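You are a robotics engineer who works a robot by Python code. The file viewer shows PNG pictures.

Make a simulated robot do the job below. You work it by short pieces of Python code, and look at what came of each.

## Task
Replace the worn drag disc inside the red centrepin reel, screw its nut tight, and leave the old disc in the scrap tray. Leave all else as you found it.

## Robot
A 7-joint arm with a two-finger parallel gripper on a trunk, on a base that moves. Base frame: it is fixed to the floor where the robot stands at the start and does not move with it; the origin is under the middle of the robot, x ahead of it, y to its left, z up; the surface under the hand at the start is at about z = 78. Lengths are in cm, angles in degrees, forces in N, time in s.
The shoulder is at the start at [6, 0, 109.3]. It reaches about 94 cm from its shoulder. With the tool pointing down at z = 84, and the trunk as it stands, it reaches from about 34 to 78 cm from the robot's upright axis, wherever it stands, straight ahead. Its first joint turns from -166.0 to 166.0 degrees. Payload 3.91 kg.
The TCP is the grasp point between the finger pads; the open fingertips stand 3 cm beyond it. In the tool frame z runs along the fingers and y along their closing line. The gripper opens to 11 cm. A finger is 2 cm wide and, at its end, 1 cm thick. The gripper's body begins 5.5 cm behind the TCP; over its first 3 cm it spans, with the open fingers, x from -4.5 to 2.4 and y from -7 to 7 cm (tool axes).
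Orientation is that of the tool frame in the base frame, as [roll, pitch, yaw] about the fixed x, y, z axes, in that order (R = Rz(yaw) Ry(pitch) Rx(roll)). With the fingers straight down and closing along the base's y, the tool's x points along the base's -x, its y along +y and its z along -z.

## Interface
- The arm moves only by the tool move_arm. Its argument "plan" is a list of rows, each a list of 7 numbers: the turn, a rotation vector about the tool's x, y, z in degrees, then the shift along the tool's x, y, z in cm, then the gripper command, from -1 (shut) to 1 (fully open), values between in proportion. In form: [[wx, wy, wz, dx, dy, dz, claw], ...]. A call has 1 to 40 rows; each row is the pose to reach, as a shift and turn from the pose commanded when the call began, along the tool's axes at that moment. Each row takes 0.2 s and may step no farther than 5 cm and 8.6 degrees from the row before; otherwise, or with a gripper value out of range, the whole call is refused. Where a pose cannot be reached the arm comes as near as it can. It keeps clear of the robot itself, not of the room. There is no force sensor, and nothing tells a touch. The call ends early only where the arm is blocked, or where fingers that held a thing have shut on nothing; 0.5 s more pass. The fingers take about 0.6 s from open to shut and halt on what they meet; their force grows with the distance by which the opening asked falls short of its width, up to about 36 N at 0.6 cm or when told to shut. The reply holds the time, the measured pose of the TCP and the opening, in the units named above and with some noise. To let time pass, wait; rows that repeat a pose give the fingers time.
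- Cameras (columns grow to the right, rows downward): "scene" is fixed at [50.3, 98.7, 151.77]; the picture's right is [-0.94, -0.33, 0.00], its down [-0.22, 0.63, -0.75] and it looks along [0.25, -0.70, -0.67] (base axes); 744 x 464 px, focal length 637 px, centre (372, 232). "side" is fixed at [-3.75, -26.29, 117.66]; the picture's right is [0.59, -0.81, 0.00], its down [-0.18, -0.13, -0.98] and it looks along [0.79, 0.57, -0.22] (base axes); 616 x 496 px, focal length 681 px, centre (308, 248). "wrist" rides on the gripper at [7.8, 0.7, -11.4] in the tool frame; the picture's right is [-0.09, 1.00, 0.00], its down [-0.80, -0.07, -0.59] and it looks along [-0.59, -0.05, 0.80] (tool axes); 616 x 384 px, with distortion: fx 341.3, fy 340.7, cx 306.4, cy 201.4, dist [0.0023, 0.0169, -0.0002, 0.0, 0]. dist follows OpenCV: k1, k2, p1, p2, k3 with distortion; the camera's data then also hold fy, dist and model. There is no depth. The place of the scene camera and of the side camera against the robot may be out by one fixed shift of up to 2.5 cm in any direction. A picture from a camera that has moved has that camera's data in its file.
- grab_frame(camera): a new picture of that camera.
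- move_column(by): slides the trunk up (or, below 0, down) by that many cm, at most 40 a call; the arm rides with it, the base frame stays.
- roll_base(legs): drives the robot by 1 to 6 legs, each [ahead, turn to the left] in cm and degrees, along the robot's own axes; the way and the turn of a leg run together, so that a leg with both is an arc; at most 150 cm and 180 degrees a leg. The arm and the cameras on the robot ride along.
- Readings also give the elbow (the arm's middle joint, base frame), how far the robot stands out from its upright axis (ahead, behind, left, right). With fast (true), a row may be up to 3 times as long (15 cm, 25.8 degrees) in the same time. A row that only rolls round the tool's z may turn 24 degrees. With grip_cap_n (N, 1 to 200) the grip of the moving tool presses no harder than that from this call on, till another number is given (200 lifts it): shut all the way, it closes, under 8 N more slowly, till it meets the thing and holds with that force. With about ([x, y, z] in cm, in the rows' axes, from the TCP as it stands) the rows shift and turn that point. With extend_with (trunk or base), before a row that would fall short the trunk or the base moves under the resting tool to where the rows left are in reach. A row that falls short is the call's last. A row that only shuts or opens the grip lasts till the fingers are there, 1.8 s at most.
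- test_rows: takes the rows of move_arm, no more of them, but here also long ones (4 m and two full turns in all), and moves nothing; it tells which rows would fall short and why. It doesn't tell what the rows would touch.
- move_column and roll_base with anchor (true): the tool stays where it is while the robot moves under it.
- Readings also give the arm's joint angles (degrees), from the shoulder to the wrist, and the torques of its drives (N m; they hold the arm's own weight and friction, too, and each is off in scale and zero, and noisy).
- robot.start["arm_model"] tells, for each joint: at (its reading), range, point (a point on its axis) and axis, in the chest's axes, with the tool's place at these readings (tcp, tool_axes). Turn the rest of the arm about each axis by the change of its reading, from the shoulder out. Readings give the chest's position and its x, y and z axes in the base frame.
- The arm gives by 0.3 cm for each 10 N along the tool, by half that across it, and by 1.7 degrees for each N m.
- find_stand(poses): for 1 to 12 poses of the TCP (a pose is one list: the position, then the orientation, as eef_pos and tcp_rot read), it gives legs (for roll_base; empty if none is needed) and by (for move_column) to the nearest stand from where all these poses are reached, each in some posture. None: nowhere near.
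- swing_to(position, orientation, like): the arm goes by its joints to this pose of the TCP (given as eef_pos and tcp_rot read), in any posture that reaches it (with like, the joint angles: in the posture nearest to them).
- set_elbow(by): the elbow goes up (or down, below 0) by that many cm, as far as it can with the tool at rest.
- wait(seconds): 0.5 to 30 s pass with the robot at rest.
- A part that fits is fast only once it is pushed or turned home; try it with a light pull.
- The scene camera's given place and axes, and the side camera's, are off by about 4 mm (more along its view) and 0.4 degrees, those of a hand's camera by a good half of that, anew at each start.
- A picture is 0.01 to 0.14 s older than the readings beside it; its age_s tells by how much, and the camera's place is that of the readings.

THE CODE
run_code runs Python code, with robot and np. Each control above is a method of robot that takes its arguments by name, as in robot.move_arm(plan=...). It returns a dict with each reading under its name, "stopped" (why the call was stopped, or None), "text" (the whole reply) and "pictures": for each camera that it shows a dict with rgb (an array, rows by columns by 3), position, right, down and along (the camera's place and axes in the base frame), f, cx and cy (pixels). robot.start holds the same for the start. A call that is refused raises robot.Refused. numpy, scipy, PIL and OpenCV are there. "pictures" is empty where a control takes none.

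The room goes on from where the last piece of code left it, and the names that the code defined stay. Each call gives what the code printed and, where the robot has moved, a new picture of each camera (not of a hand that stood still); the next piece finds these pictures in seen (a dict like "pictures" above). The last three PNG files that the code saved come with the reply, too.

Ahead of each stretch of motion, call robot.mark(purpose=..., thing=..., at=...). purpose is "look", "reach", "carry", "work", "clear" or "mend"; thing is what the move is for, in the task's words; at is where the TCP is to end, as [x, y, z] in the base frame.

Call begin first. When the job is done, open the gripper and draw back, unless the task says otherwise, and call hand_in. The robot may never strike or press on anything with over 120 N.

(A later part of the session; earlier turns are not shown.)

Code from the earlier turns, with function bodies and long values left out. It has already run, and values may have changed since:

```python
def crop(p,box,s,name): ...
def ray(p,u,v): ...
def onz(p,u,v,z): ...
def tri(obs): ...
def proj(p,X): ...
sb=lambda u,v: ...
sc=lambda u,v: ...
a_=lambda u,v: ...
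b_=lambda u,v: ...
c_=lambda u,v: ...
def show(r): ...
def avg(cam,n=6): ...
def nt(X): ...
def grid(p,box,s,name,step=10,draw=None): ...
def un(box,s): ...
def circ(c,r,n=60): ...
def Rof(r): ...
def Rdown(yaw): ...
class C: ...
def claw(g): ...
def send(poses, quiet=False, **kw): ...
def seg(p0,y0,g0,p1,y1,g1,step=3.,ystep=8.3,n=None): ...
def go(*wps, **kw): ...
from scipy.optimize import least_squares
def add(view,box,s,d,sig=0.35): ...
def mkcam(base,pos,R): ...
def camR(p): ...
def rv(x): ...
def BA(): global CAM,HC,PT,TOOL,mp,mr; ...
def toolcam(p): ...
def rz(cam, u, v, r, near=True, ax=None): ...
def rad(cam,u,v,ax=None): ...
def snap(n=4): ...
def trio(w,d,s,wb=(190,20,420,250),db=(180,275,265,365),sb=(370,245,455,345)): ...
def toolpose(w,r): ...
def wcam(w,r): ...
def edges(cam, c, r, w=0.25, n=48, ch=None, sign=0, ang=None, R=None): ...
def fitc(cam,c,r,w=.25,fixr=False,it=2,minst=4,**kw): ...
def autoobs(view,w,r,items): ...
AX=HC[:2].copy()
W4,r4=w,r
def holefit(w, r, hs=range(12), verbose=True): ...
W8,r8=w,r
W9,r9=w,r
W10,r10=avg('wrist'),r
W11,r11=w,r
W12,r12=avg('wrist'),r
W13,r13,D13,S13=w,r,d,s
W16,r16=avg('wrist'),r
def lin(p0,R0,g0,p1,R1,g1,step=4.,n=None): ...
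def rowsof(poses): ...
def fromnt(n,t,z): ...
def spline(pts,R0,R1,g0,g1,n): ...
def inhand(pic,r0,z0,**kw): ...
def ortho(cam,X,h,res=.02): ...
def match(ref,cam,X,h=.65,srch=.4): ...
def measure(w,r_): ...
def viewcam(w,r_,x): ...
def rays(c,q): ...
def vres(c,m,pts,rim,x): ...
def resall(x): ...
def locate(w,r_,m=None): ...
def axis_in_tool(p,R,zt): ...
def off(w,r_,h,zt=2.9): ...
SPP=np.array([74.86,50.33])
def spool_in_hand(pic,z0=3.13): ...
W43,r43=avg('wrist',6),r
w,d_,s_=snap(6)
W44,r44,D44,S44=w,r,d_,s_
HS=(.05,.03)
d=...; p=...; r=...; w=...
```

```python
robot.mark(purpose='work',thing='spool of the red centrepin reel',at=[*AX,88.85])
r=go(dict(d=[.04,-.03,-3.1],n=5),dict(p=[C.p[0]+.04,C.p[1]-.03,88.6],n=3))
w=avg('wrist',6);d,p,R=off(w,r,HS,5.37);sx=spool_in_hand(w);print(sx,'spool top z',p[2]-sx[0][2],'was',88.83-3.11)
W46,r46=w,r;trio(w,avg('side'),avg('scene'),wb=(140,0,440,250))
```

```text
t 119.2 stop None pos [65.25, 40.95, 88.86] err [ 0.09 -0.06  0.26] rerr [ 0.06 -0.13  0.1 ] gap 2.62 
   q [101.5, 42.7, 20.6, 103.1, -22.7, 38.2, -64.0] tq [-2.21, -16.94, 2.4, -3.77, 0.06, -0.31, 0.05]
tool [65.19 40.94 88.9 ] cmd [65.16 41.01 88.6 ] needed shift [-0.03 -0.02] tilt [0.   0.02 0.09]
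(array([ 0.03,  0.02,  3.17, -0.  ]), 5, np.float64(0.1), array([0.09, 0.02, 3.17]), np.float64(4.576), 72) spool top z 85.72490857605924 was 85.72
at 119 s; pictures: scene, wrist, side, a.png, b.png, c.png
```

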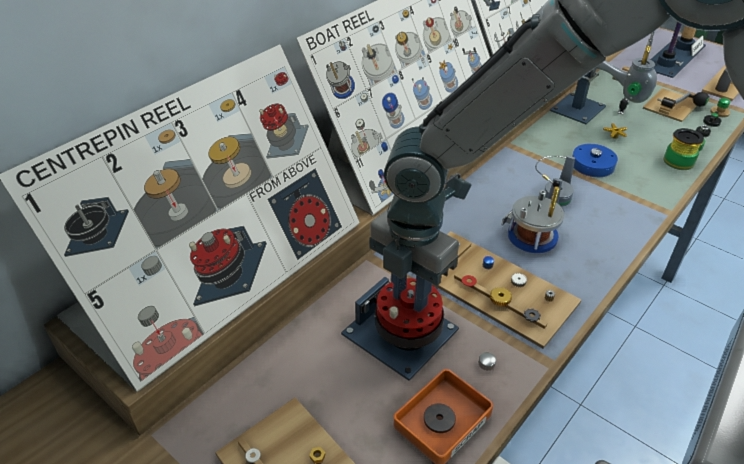

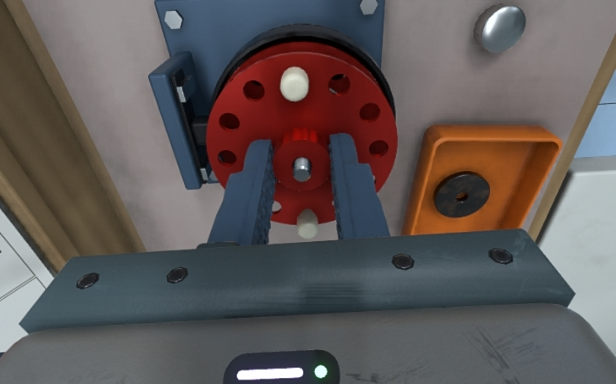

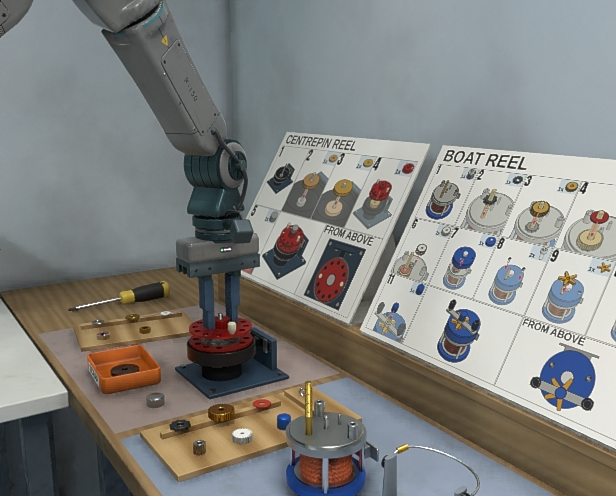

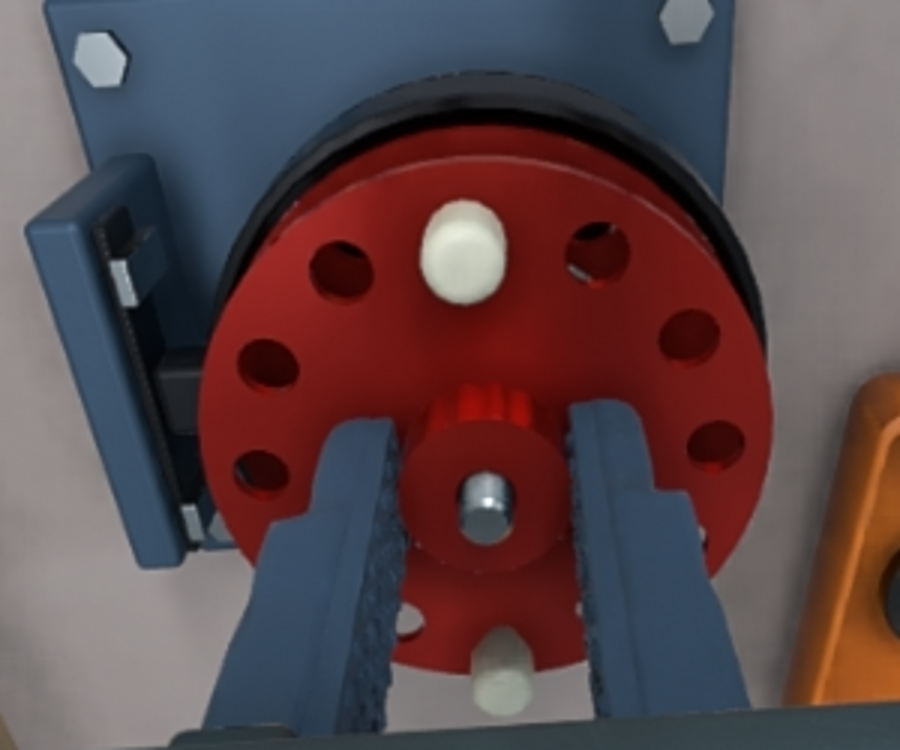

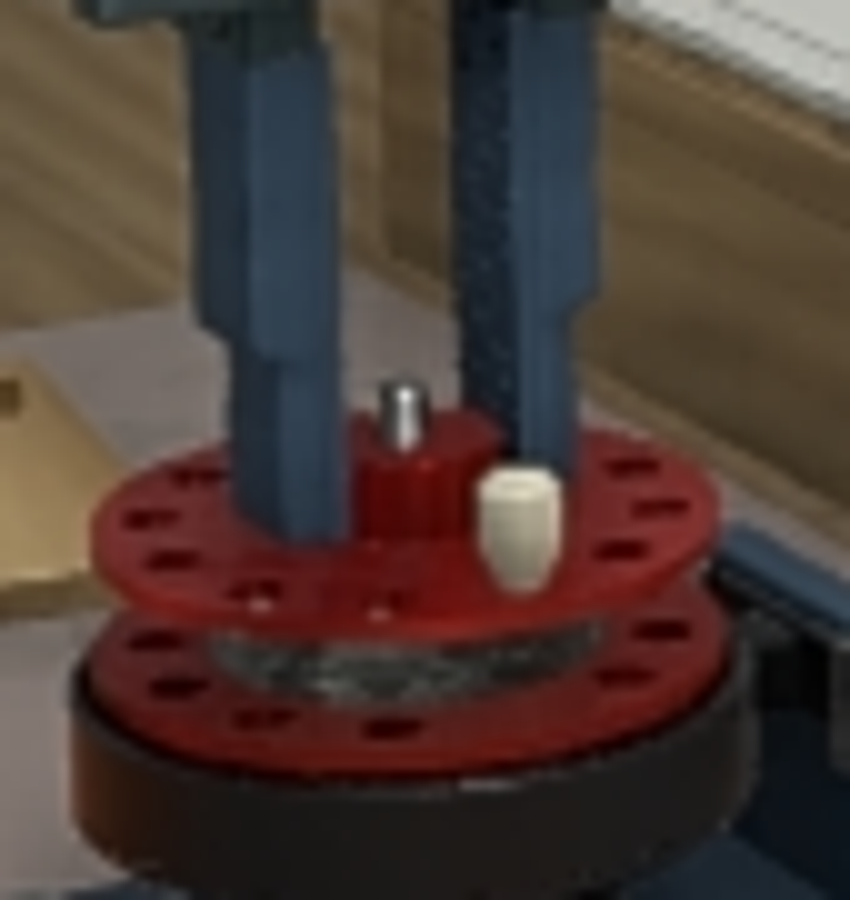

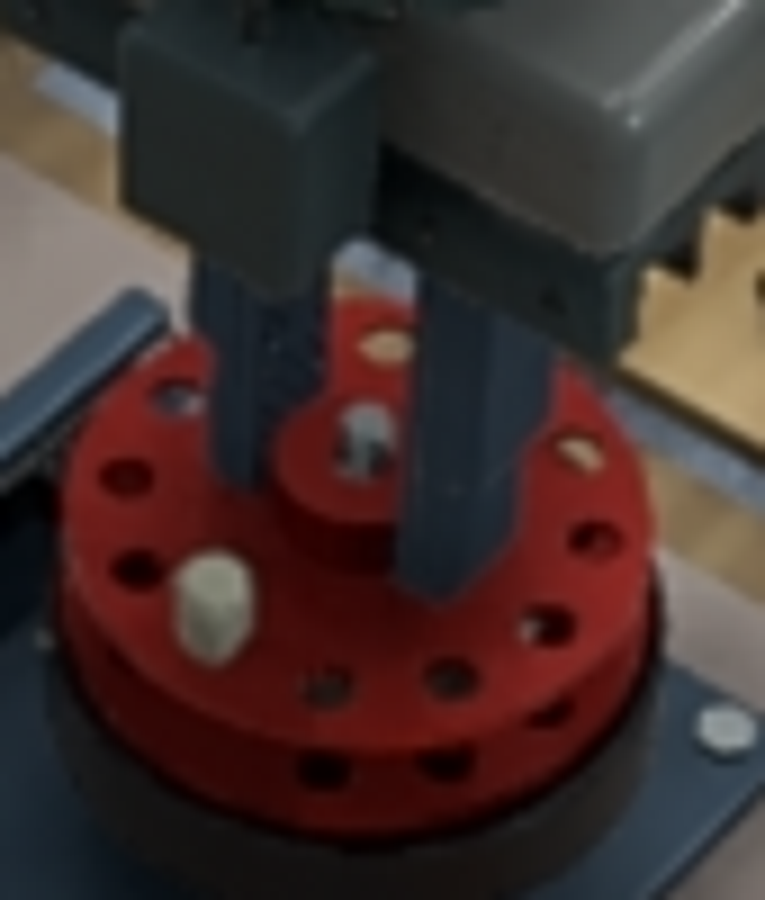

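```python
robot.mark(purpose='clear',thing='spool of the red centrepin reel',at=[*AX,88.9])
r=go(dict(d=[0,0,.25],gap=3.8,n=1),dict(n=1))
W47,r47=avg('wrist',6),r
NP=np.array([53.14,42.02])
robot.mark(purpose='reach',thing='nut of the red centrepin reel',at=[*NP,81.1])
r=go(dict(d=[0,0,1.2],n=1),dict(p=[64.6,40.9,92.3],yaw=255,n=1),dict(p=[56.5,41.7,92.3],yaw=275,n=3),dict(p=[53.8,42,90],yaw=282,n=1),dict(p=[*NP,84],yaw=292,n=3),dict(p=[*NP,81.6],n=3))
w,d_,s_=snap(6);W48,r48,D48,S48=w,r,d_,s_;p=toolpose(w,r)[0];print(p)
def nutfit(pic,z,w=.3): 
    cc,rr,ni,q=fitc(toolcam(pic),[0,0,z],1.17,w=w,it=3);return cc,round(rr,3),ni
print('now',nutfit(w,p[2]-78.97),'W10',nutfit(W10,2.26),'W8',nutfit(W8,2.1,.2),'W9',nutfit(W9,2.1,.2),'W4',nutfit(W4,2.15,.2))
trio(w,d_,s_,db=(100,295,265,420),sb=(370,270,520,400))
```

```text
t 119.7 stop None pos [65.04, 40.96, 88.81] err [-0.12 -0.05 -0.04] rerr [-0.03 -0.09  0.1 ] gap 3.8 
   q [101.3, 42.7, 20.5, 103.3, -22.8, 38.0, -63.8] tq [-0.03, -18.13, 2.42, -5.49, -0.03, 0.06, -0.03]
t 122.6 stop None pos [53.12, 41.92, 81.61] err [-0.02 -0.1   0.01] rerr [ 0.22 -0.02 -0.2 ] gap 3.81 
   q [104.2, 42.7, 18.3, 125.9, -43.7, 17.6, -86.1] tq [-1.16, -16.43, 1.89, -1.98, -0.07, 0.01, 0.03]
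[53.14 41.96 81.6 ]
now (array([0.08, 0.14, 2.63]), np.float64(1.174), 44) W10 (array([-0.06,  0.02,  2.26]), np.float64(1.18), 44) W8 (array([-0.03,  0.02,  2.1 ]), np.float64(1.206), 36) W9 (array([-0.07,  0.01,  2.1 ]), np.float64(1.178), 40) W4 (array([ 0.09, -0.  ,  2.15]), np.float64(1.197), 37)
at 123 s; pictures: scene, wrist, side, a.png, b.png, c.png
```

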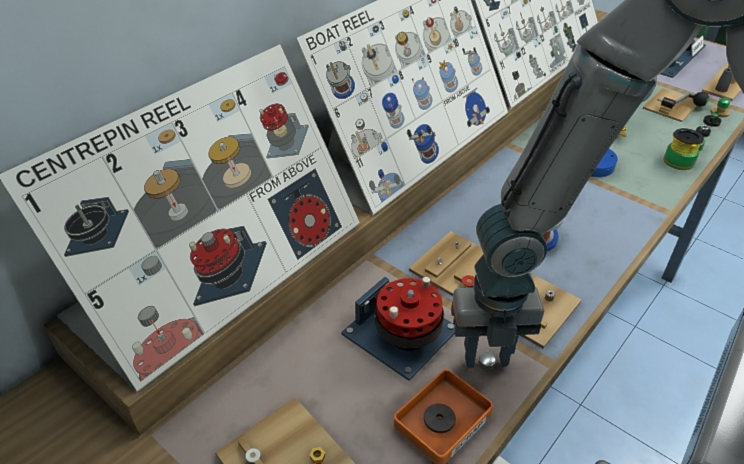

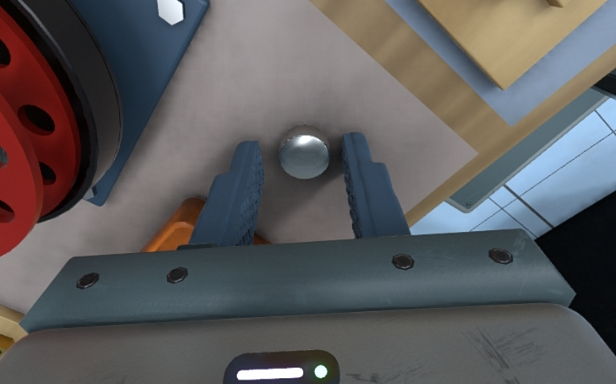

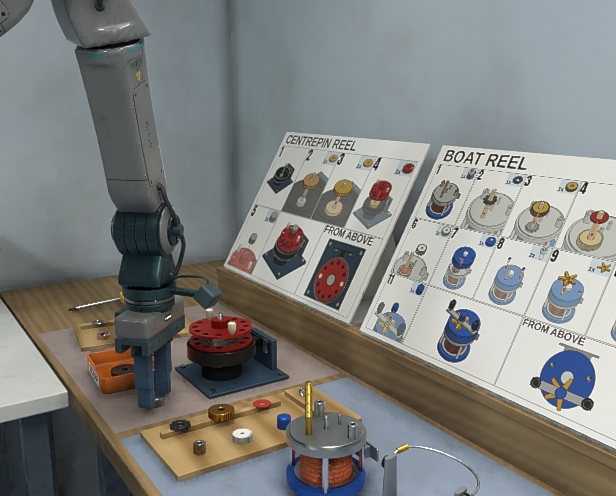

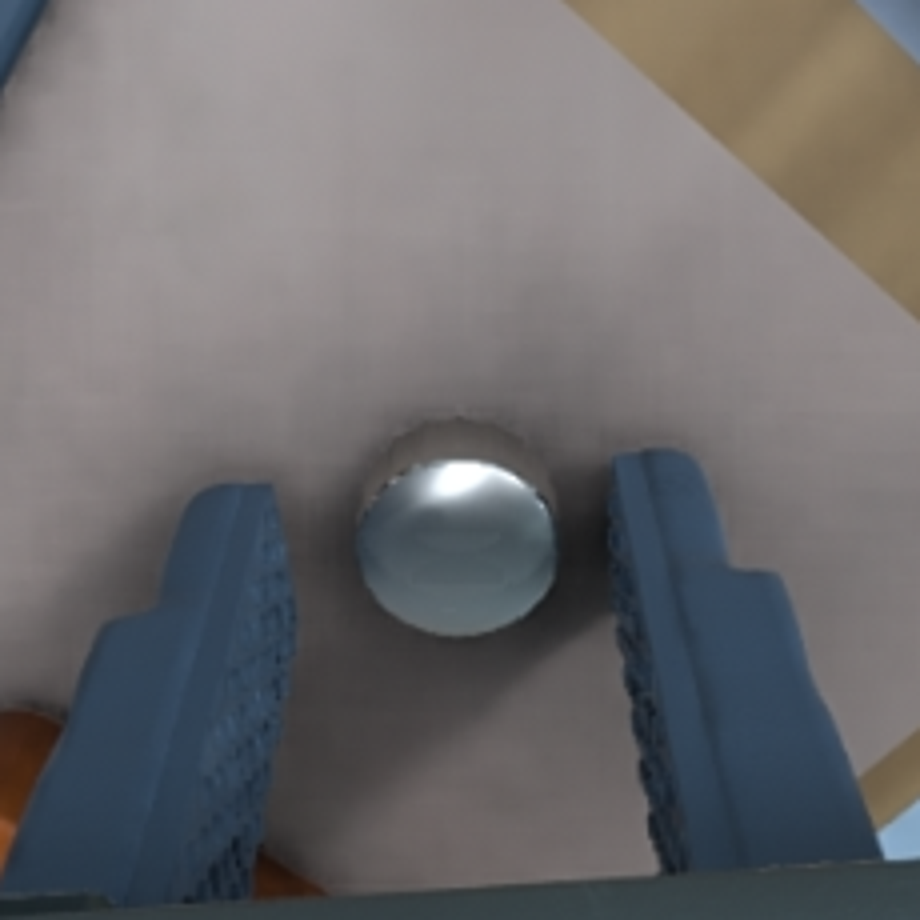

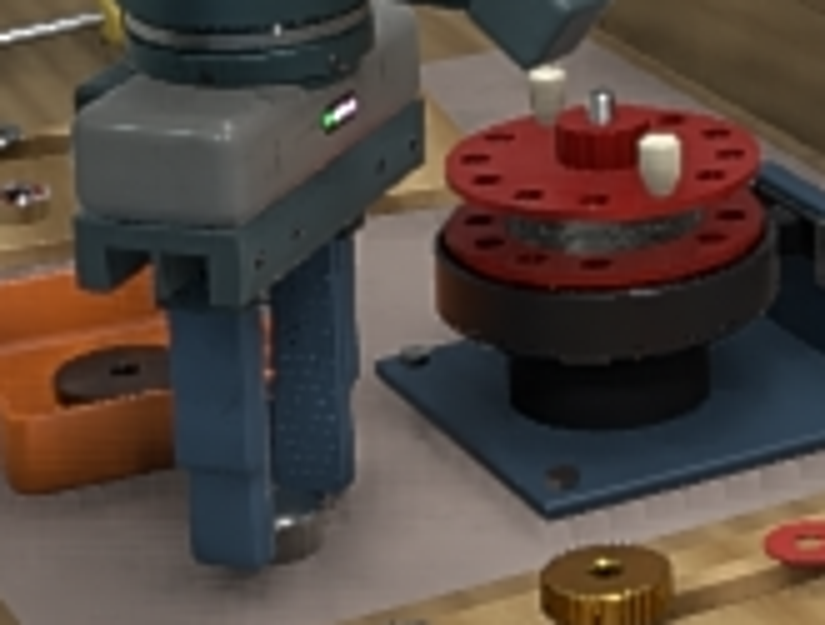

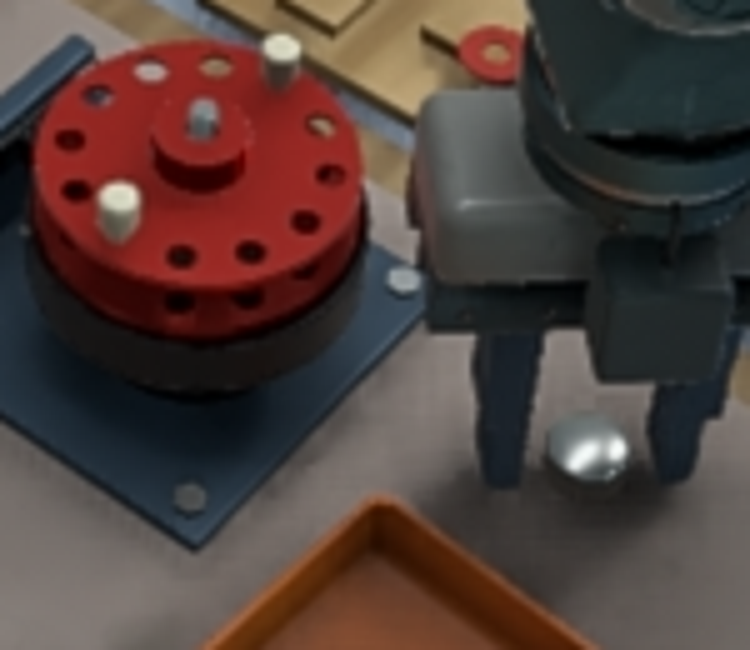

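```python
for nm,pic,rr_ in(('before',W11,r11),('now',W47,r47)):
    c,p,R=locate(pic,rr_);sx=spool_in_hand(pic,p[2]-85.72);X=p+R.apply(sx[0][:3]);e=R.apply([np.cos(sx[0][3]),np.sin(sx[0][3]),0]);print(nm,X,np.degrees(np.arctan2(e[1],e[0])),sx[1:3])
r=go(dict(d=[-.07,-.1,-.52],gap=3.2,n=2),dict(gap=0,n=1))
W49,r49=avg('wrist',6),r;p=toolpose(W49,r)[0];ZN=p[2]-78.97;print(p,nutfit(W49,ZN,.2))
NUTHERE=False
if 2.1<r['finger_gap']<2.5:
    robot.mark(purpose='carry',thing='nut of the red centrepin reel',at=[*AX,91.4])
    r=go(dict(d=[0,0,1.2],n=1),dict(p=[53.5,42,90],yaw=316,n=3),dict(p=[56.5,41.7,92.6],yaw=324,n=1),dict(p=[64.2,40.95,92.9],yaw=347,n=3),dict(p=[65.11,40.88,92.3],yaw=353,n=1),dict(p=[65.11,40.88,91.4],n=2))
w,d_,s_=snap(6);W50,r50,D50,S50=w,r,d_,s_
holefit(w,r);print(nutfit(w,ZN,.2));trio(w,d_,s_)
```

```text
before [65.12 40.88 85.73] -109.71589732725246 (5, np.float64(0.26))
now [65.14 40.92 85.74] -109.73254118595469 (5, np.float64(0.34))
t 123.7 stop None pos [53.09, 41.93, 81.18] err [0.02 0.01 0.1 ] rerr [ 0.22 -0.02 -0.2 ] gap 2.26 
   q [103.8, 43.3, 17.5, 125.8, -44.2, 16.9, -85.9] tq [-0.87, -16.77, 1.93, -2.82, -0.06, 0.01, 0.01]
[53.05 41.92 81.08] (array([0.03, 0.02, 2.11]), np.float64(1.167), 42)
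t 126.3 stop None pos [65.11, 40.87, 91.46] err [ 0.   -0.01  0.06] rerr [ 0.09 -0.11  0.1 ] gap 2.26 
   q [119.6, 48.1, 46.8, 103.2, -45.3, 49.4, -150.2] tq [-0.5, -18.09, 5.88, -4.55, -0.11, -0.08, 0.0]
n 5 tool [65.03 40.82 91.38] corr [-0.1  -0.06 -0.05 -0.11] rms 0.09
(array([0.08, 0.01, 2.11]), np.float64(1.187), 36)
at 126 s; pictures: scene, wrist, side, a.png, b.png, c.png
```

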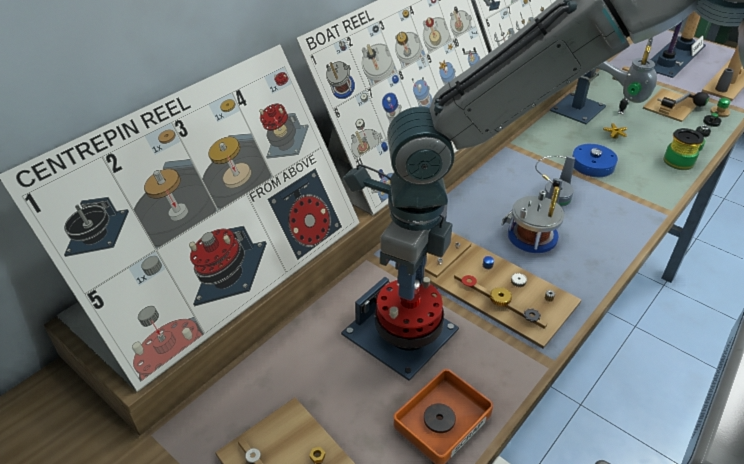

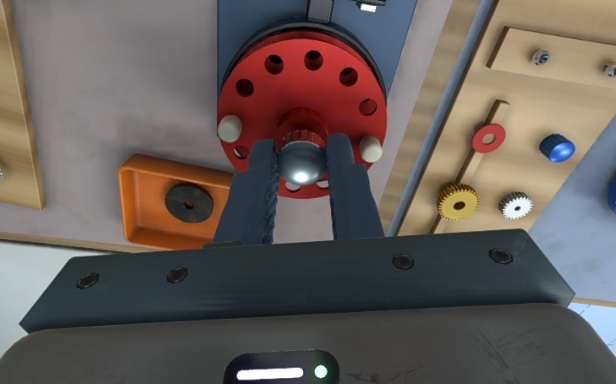

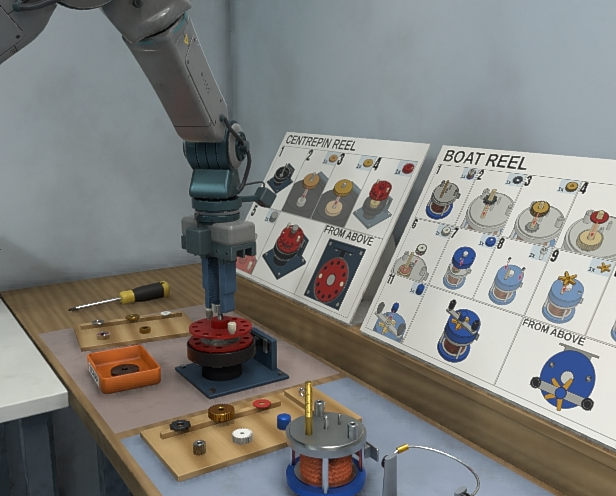

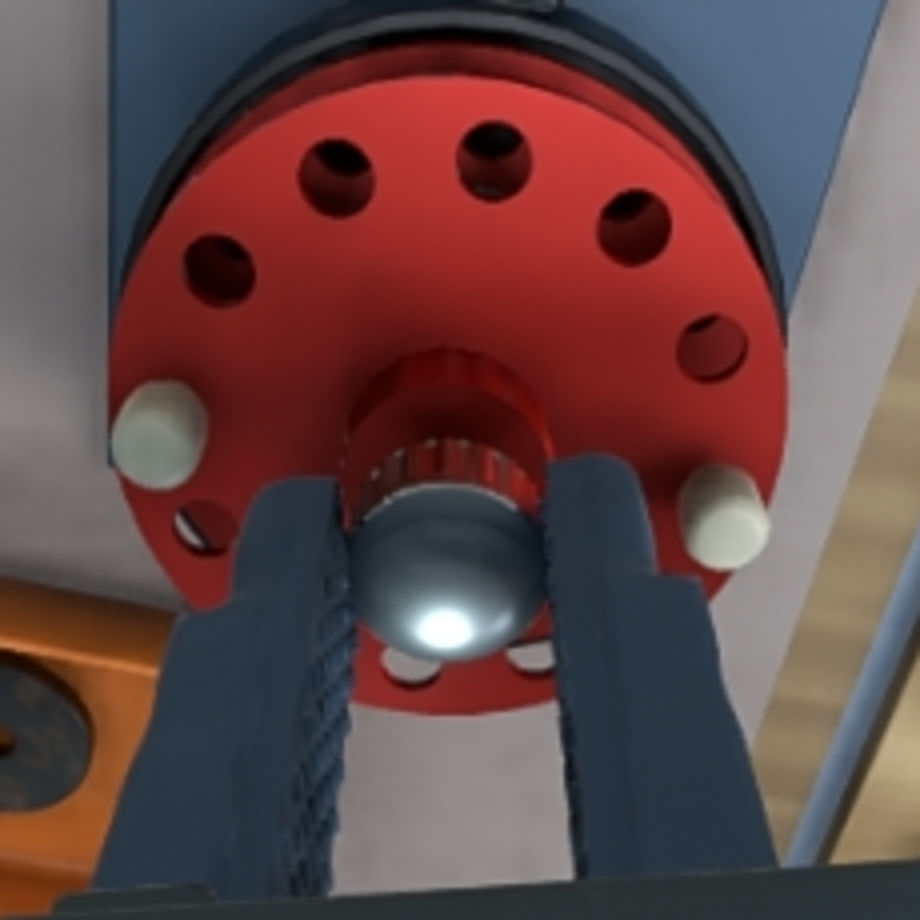

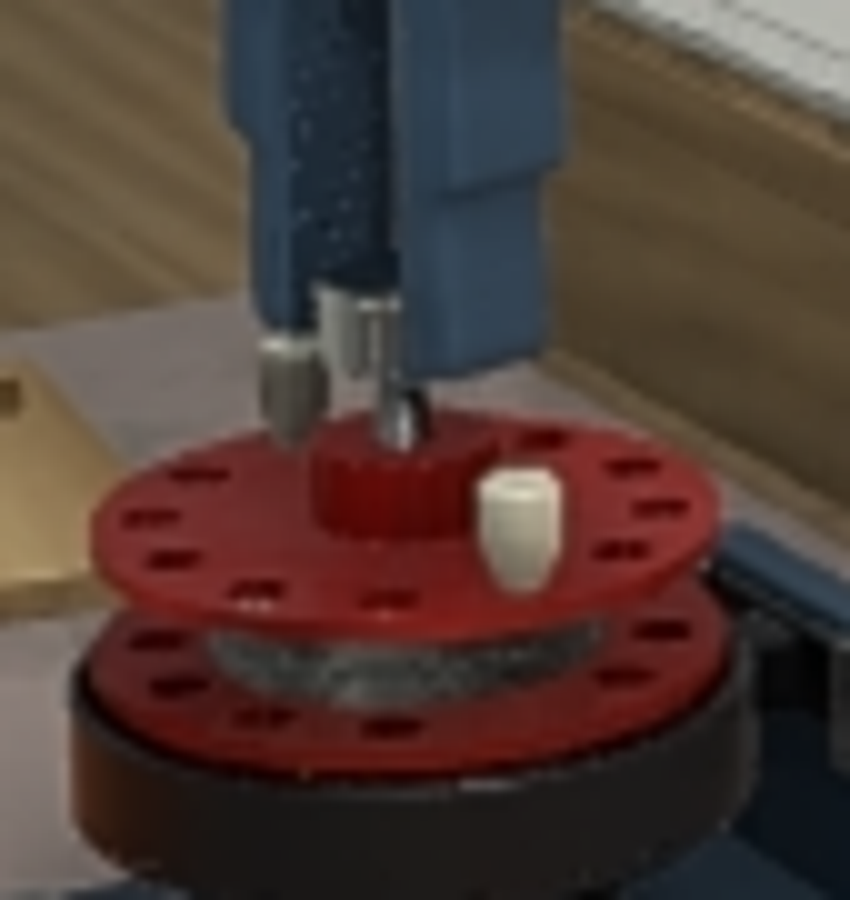

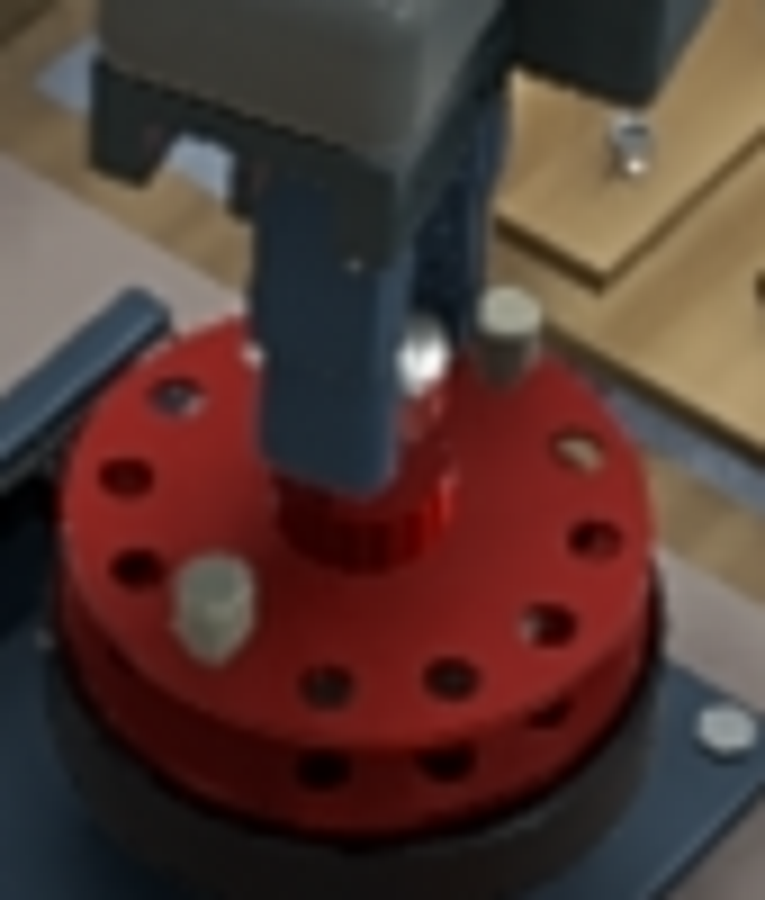

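```python
for i in range(12): PT['h%d'%i]=PT['h%d'%i]+[.02,.04,.01]
robot.mark(purpose='carry',thing='nut of the red centrepin reel',at=[*AX,90.4])
r=go(dict(d=[0,.02,-.35],n=1),dict(d=[0,0,-.82],n=4))
w,d_,s_=snap(6);W51,r51=w,r
holefit(w,r);print(nutfit(w,ZN,.2));trio(w,d_,s_)
```

```text
t 127.5 stop None pos [65.05, 40.88, 90.59] err [-0.06 -0.02  0.36] rerr [ 0.1  -0.01  0.1 ] gap 2.26 
   q [119.1, 49.0, 45.9, 103.2, -46.0, 48.5, -149.6] tq [-1.0, -16.49, 4.08, -4.03, -0.33, -0.24, 0.06]
n 6 tool [65.04 40.88 90.53] corr [ 0.01  0.01 -0.01 -0.31] rms 0.11
(array([0.09, 0.02, 2.11]), np.float64(1.181), 43)
at 128 s; pictures: scene, wrist, side, a.png, b.png, c.png
```

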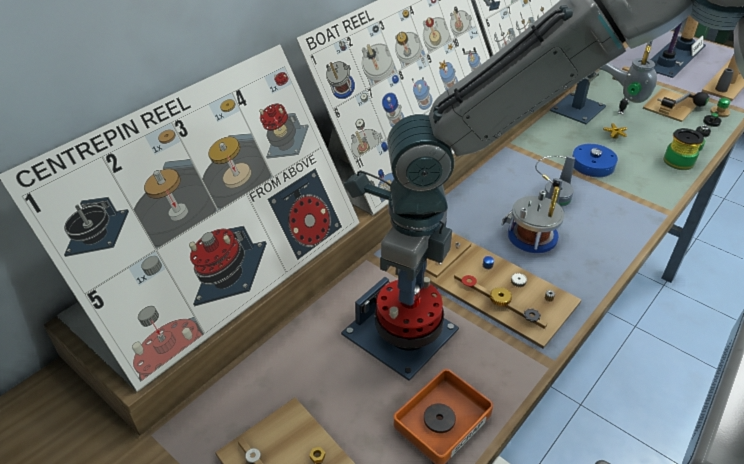

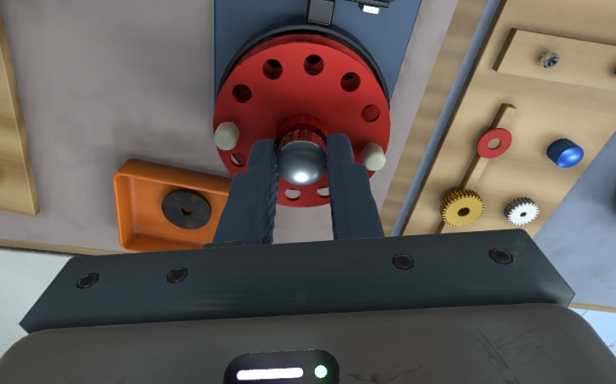

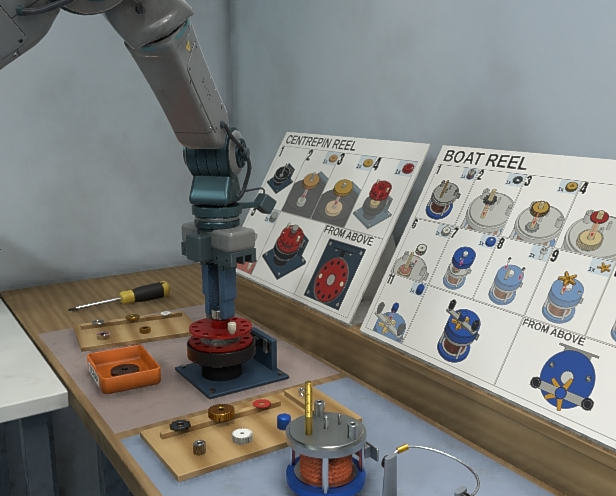

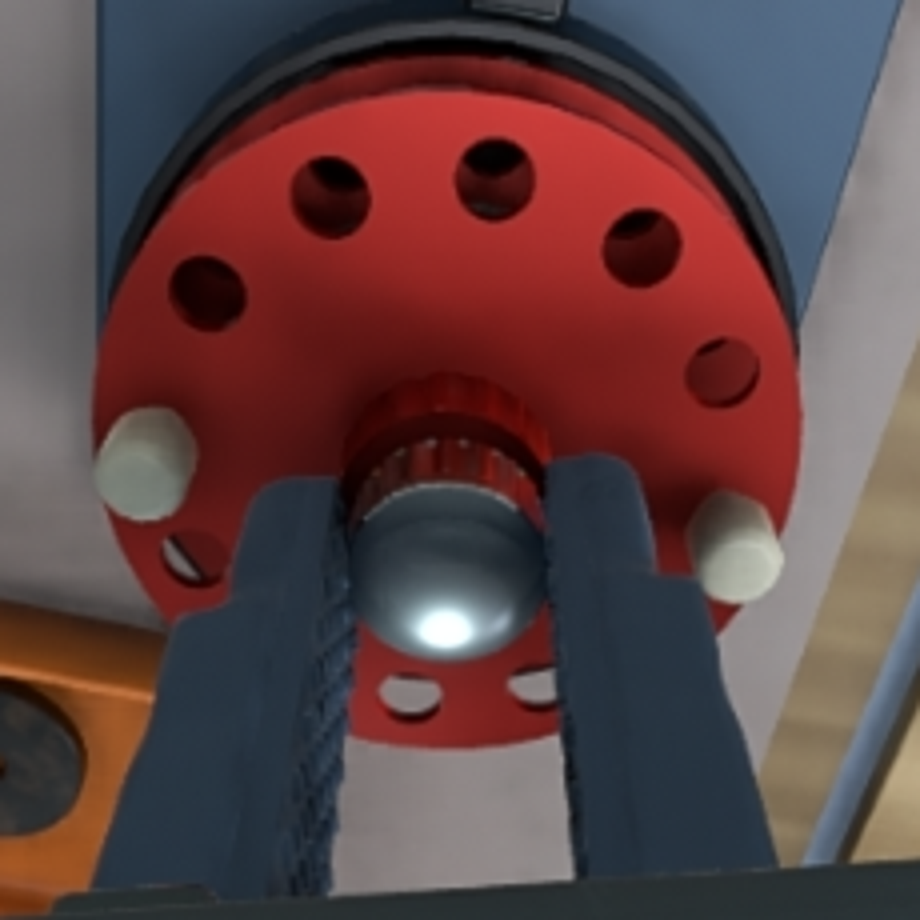

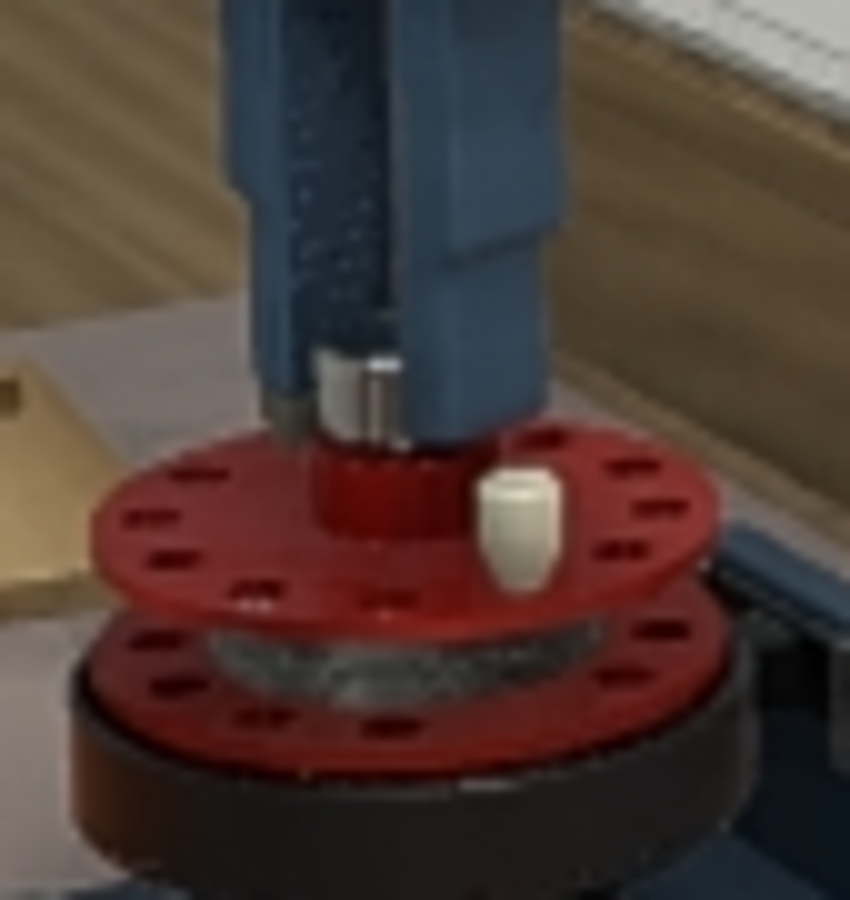

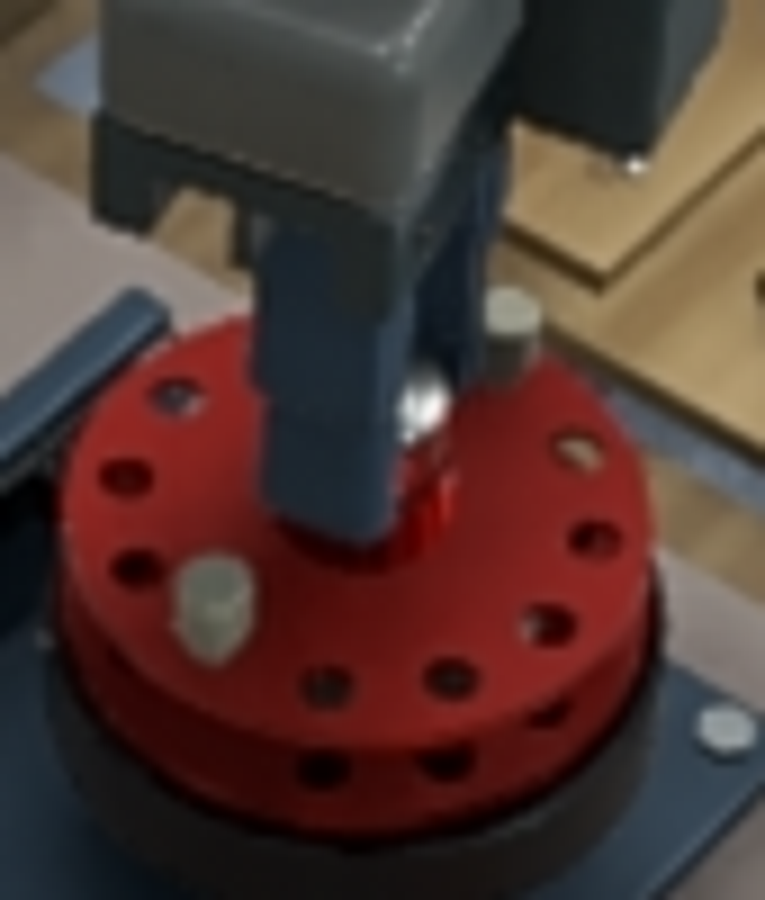

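```python
robot.mark(purpose='work',thing='nut of the red centrepin reel',at=[*AX,90.4])
r=go(dict(yaw=C.yaw-24,ystep=12),dict(yaw=C.yaw-358,ystep=23.9))
w,d_,s_=snap(6);W52,r52=w,r
holefit(w,r);print(nutfit(w,ZN,.2));trio(w,d_,s_)
```

```text
t 131.1 stop None pos [65.05, 40.81, 90.48] err [-0.06 -0.09  0.25] rerr [ 0.19 -0.12 -0.2 ] gap 2.26 
   q [57.4, 46.3, -39.7, 103.2, 40.5, 45.7, 141.0] tq [-1.31, -17.11, -5.1, -6.1, 0.23, -0.4, 0.0]
n 7 tool [65.04 40.88 90.45] corr [-0.06  0.07  0.01 -0.01] rms 0.2
(array([0.08, 0.01, 2.11]), np.float64(1.193), 42)
at 131 s; pictures: scene, wrist, side, a.png, b.png, c.png
```

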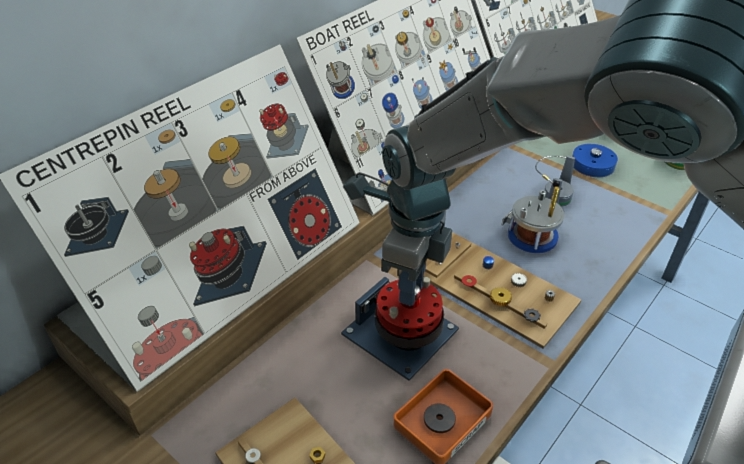

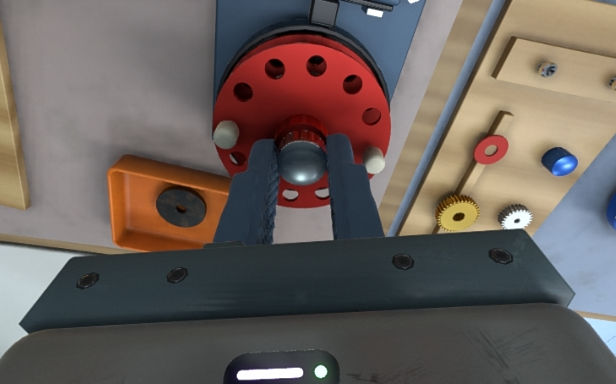

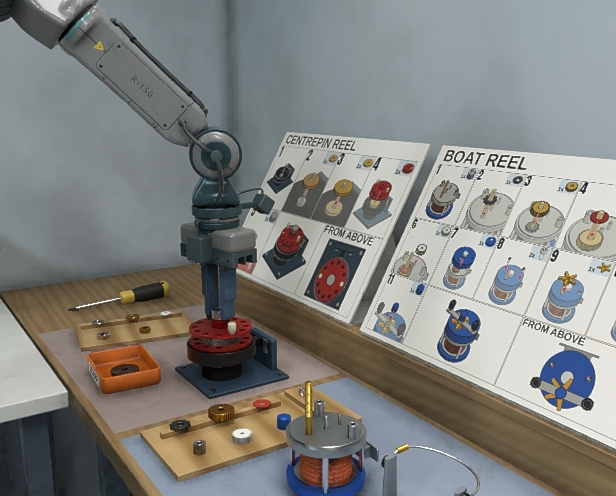

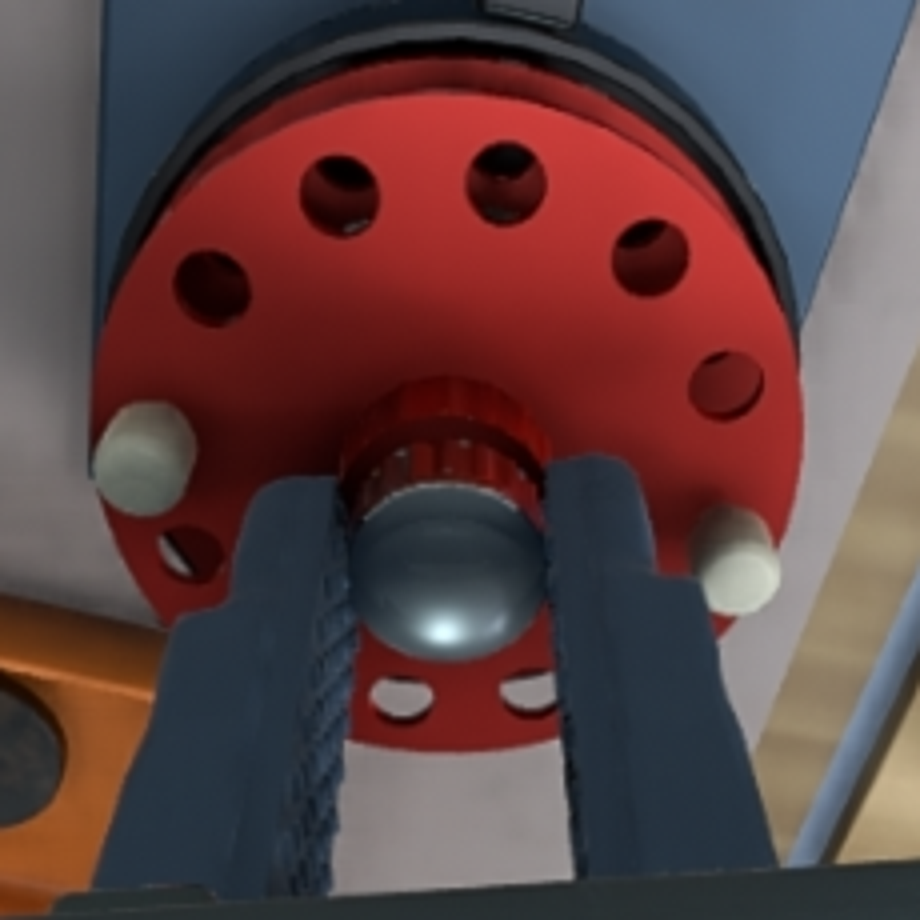

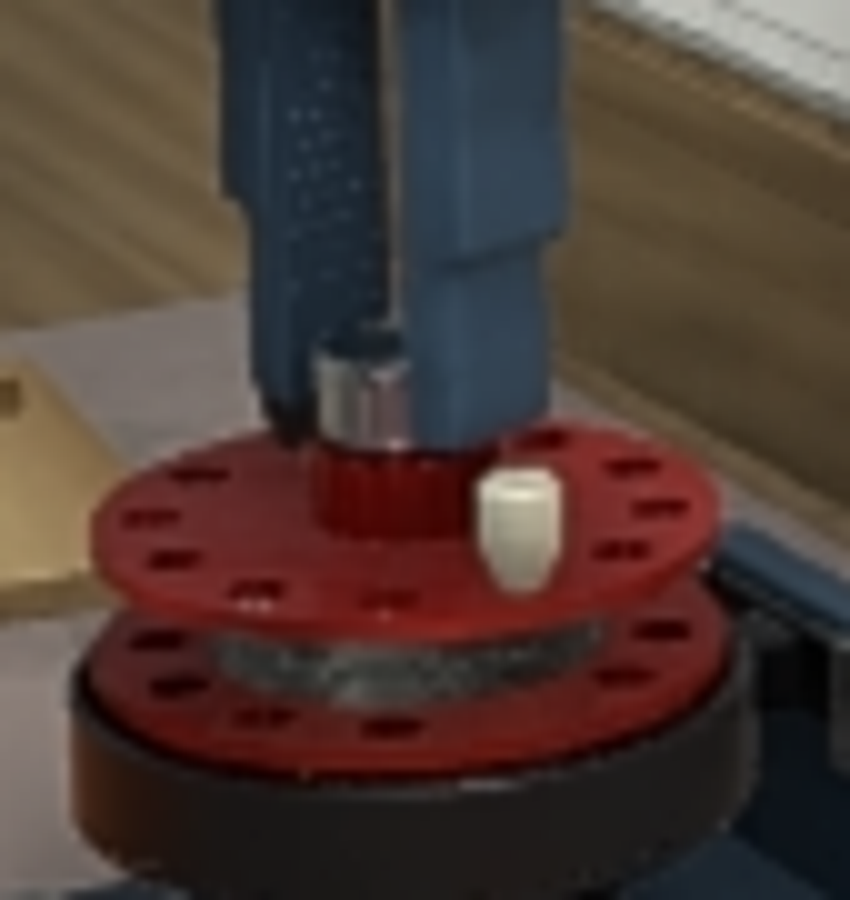

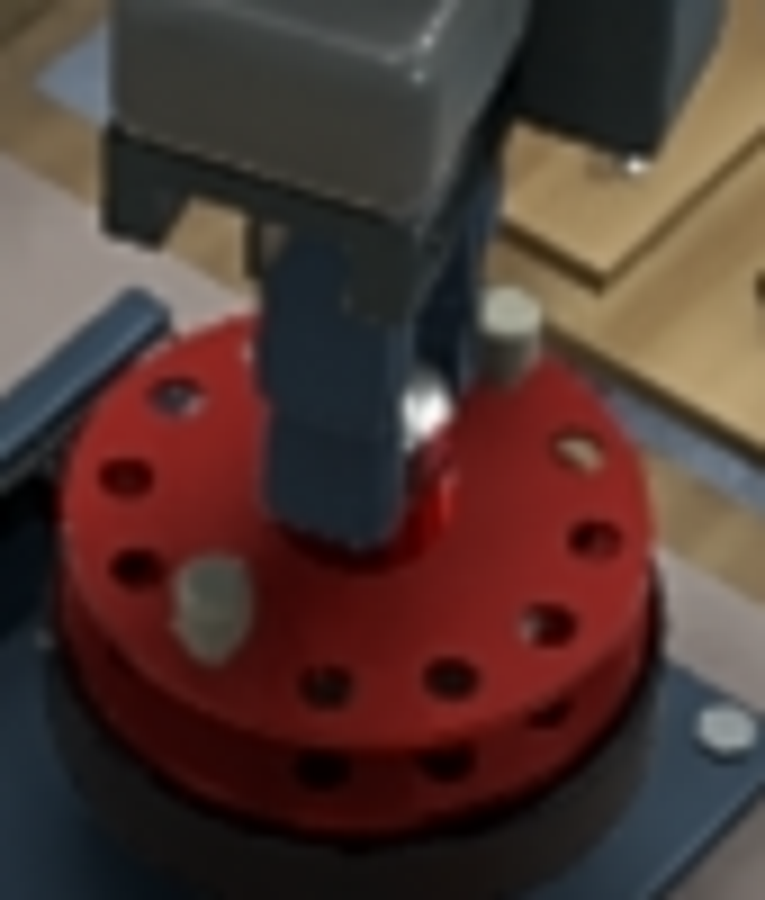

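```python
robot.mark(purpose='work',thing='nut of the red centrepin reel',at=[*AX,90.2])
r=go(dict(gap=3.2,n=1),dict(yaw=C.yaw+358,ystep=23.9))
w=avg('wrist');holefit(w,r)
r=go(dict(gap=0,n=1),dict(d=[0,0,-.1],yaw=C.yaw-8,n=1),dict(yaw=C.yaw-358,ystep=23.9))
w,d_,s_=snap(6);W53,r53=w,r
p,c=holefit(w,r);print(nutfit(w,ZN,.2));trio(w,d_,s_)
def nutz(pic,r_):
    p,c=holefit(pic,r_,verbose=False);cc,rr,ni,q=fitc(c,[65.11,40.88,88.15],1.18,w=.25,it=3,ang=None)
    return rad(c,*proj(c,cc),ax=np.array([65.11,40.88])),round(rr,3),ni
print('nut top z',[nutz(*a) for a in((W51,r51),(W52,r52),(W53,r53))])
```

```text
t 135.2 stop None pos [65.04, 40.73, 90.37] err [-0.07 -0.17  0.14] rerr [-0.11 -0.09  0.4 ] gap 3.2 
   q [118.7, 49.0, 45.5, 103.1, -46.1, 48.4, -149.8] tq [-0.2, -17.75, 6.04, -4.87, 0.04, 0.16, -0.02]
n 7 tool [65.11 40.84 90.28] corr [-0.01  0.07 -0.1  -0.29] rms 0.11
t 139.3 stop None pos [65.11, 40.93, 90.19] err [0.   0.03 0.06] rerr [ 0.  -0.  -0.2] gap 2.27 
   q [57.3, 46.8, -39.8, 103.0, 40.8, 45.7, 141.0] tq [-1.53, -18.72, -5.48, -4.72, 0.24, -0.37, 0.02]
n 7 tool [65.11 40.87 90.19] corr [-0.04  0.02  0.08  0.09] rms 0.18
(array([-0.07,  0.02,  2.11]), np.float64(1.206), 38)
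nut top z [((np.float64(0.01), np.float64(88.37)), np.float64(1.204), 43), ((np.float64(0.01), np.float64(88.31)), np.float64(1.207), 43), ((np.float64(0.01), np.float64(88.2)), np.float64(1.207), 36)]
at 139 s; pictures: scene, wrist, side, a.png, b.png, c.png
```

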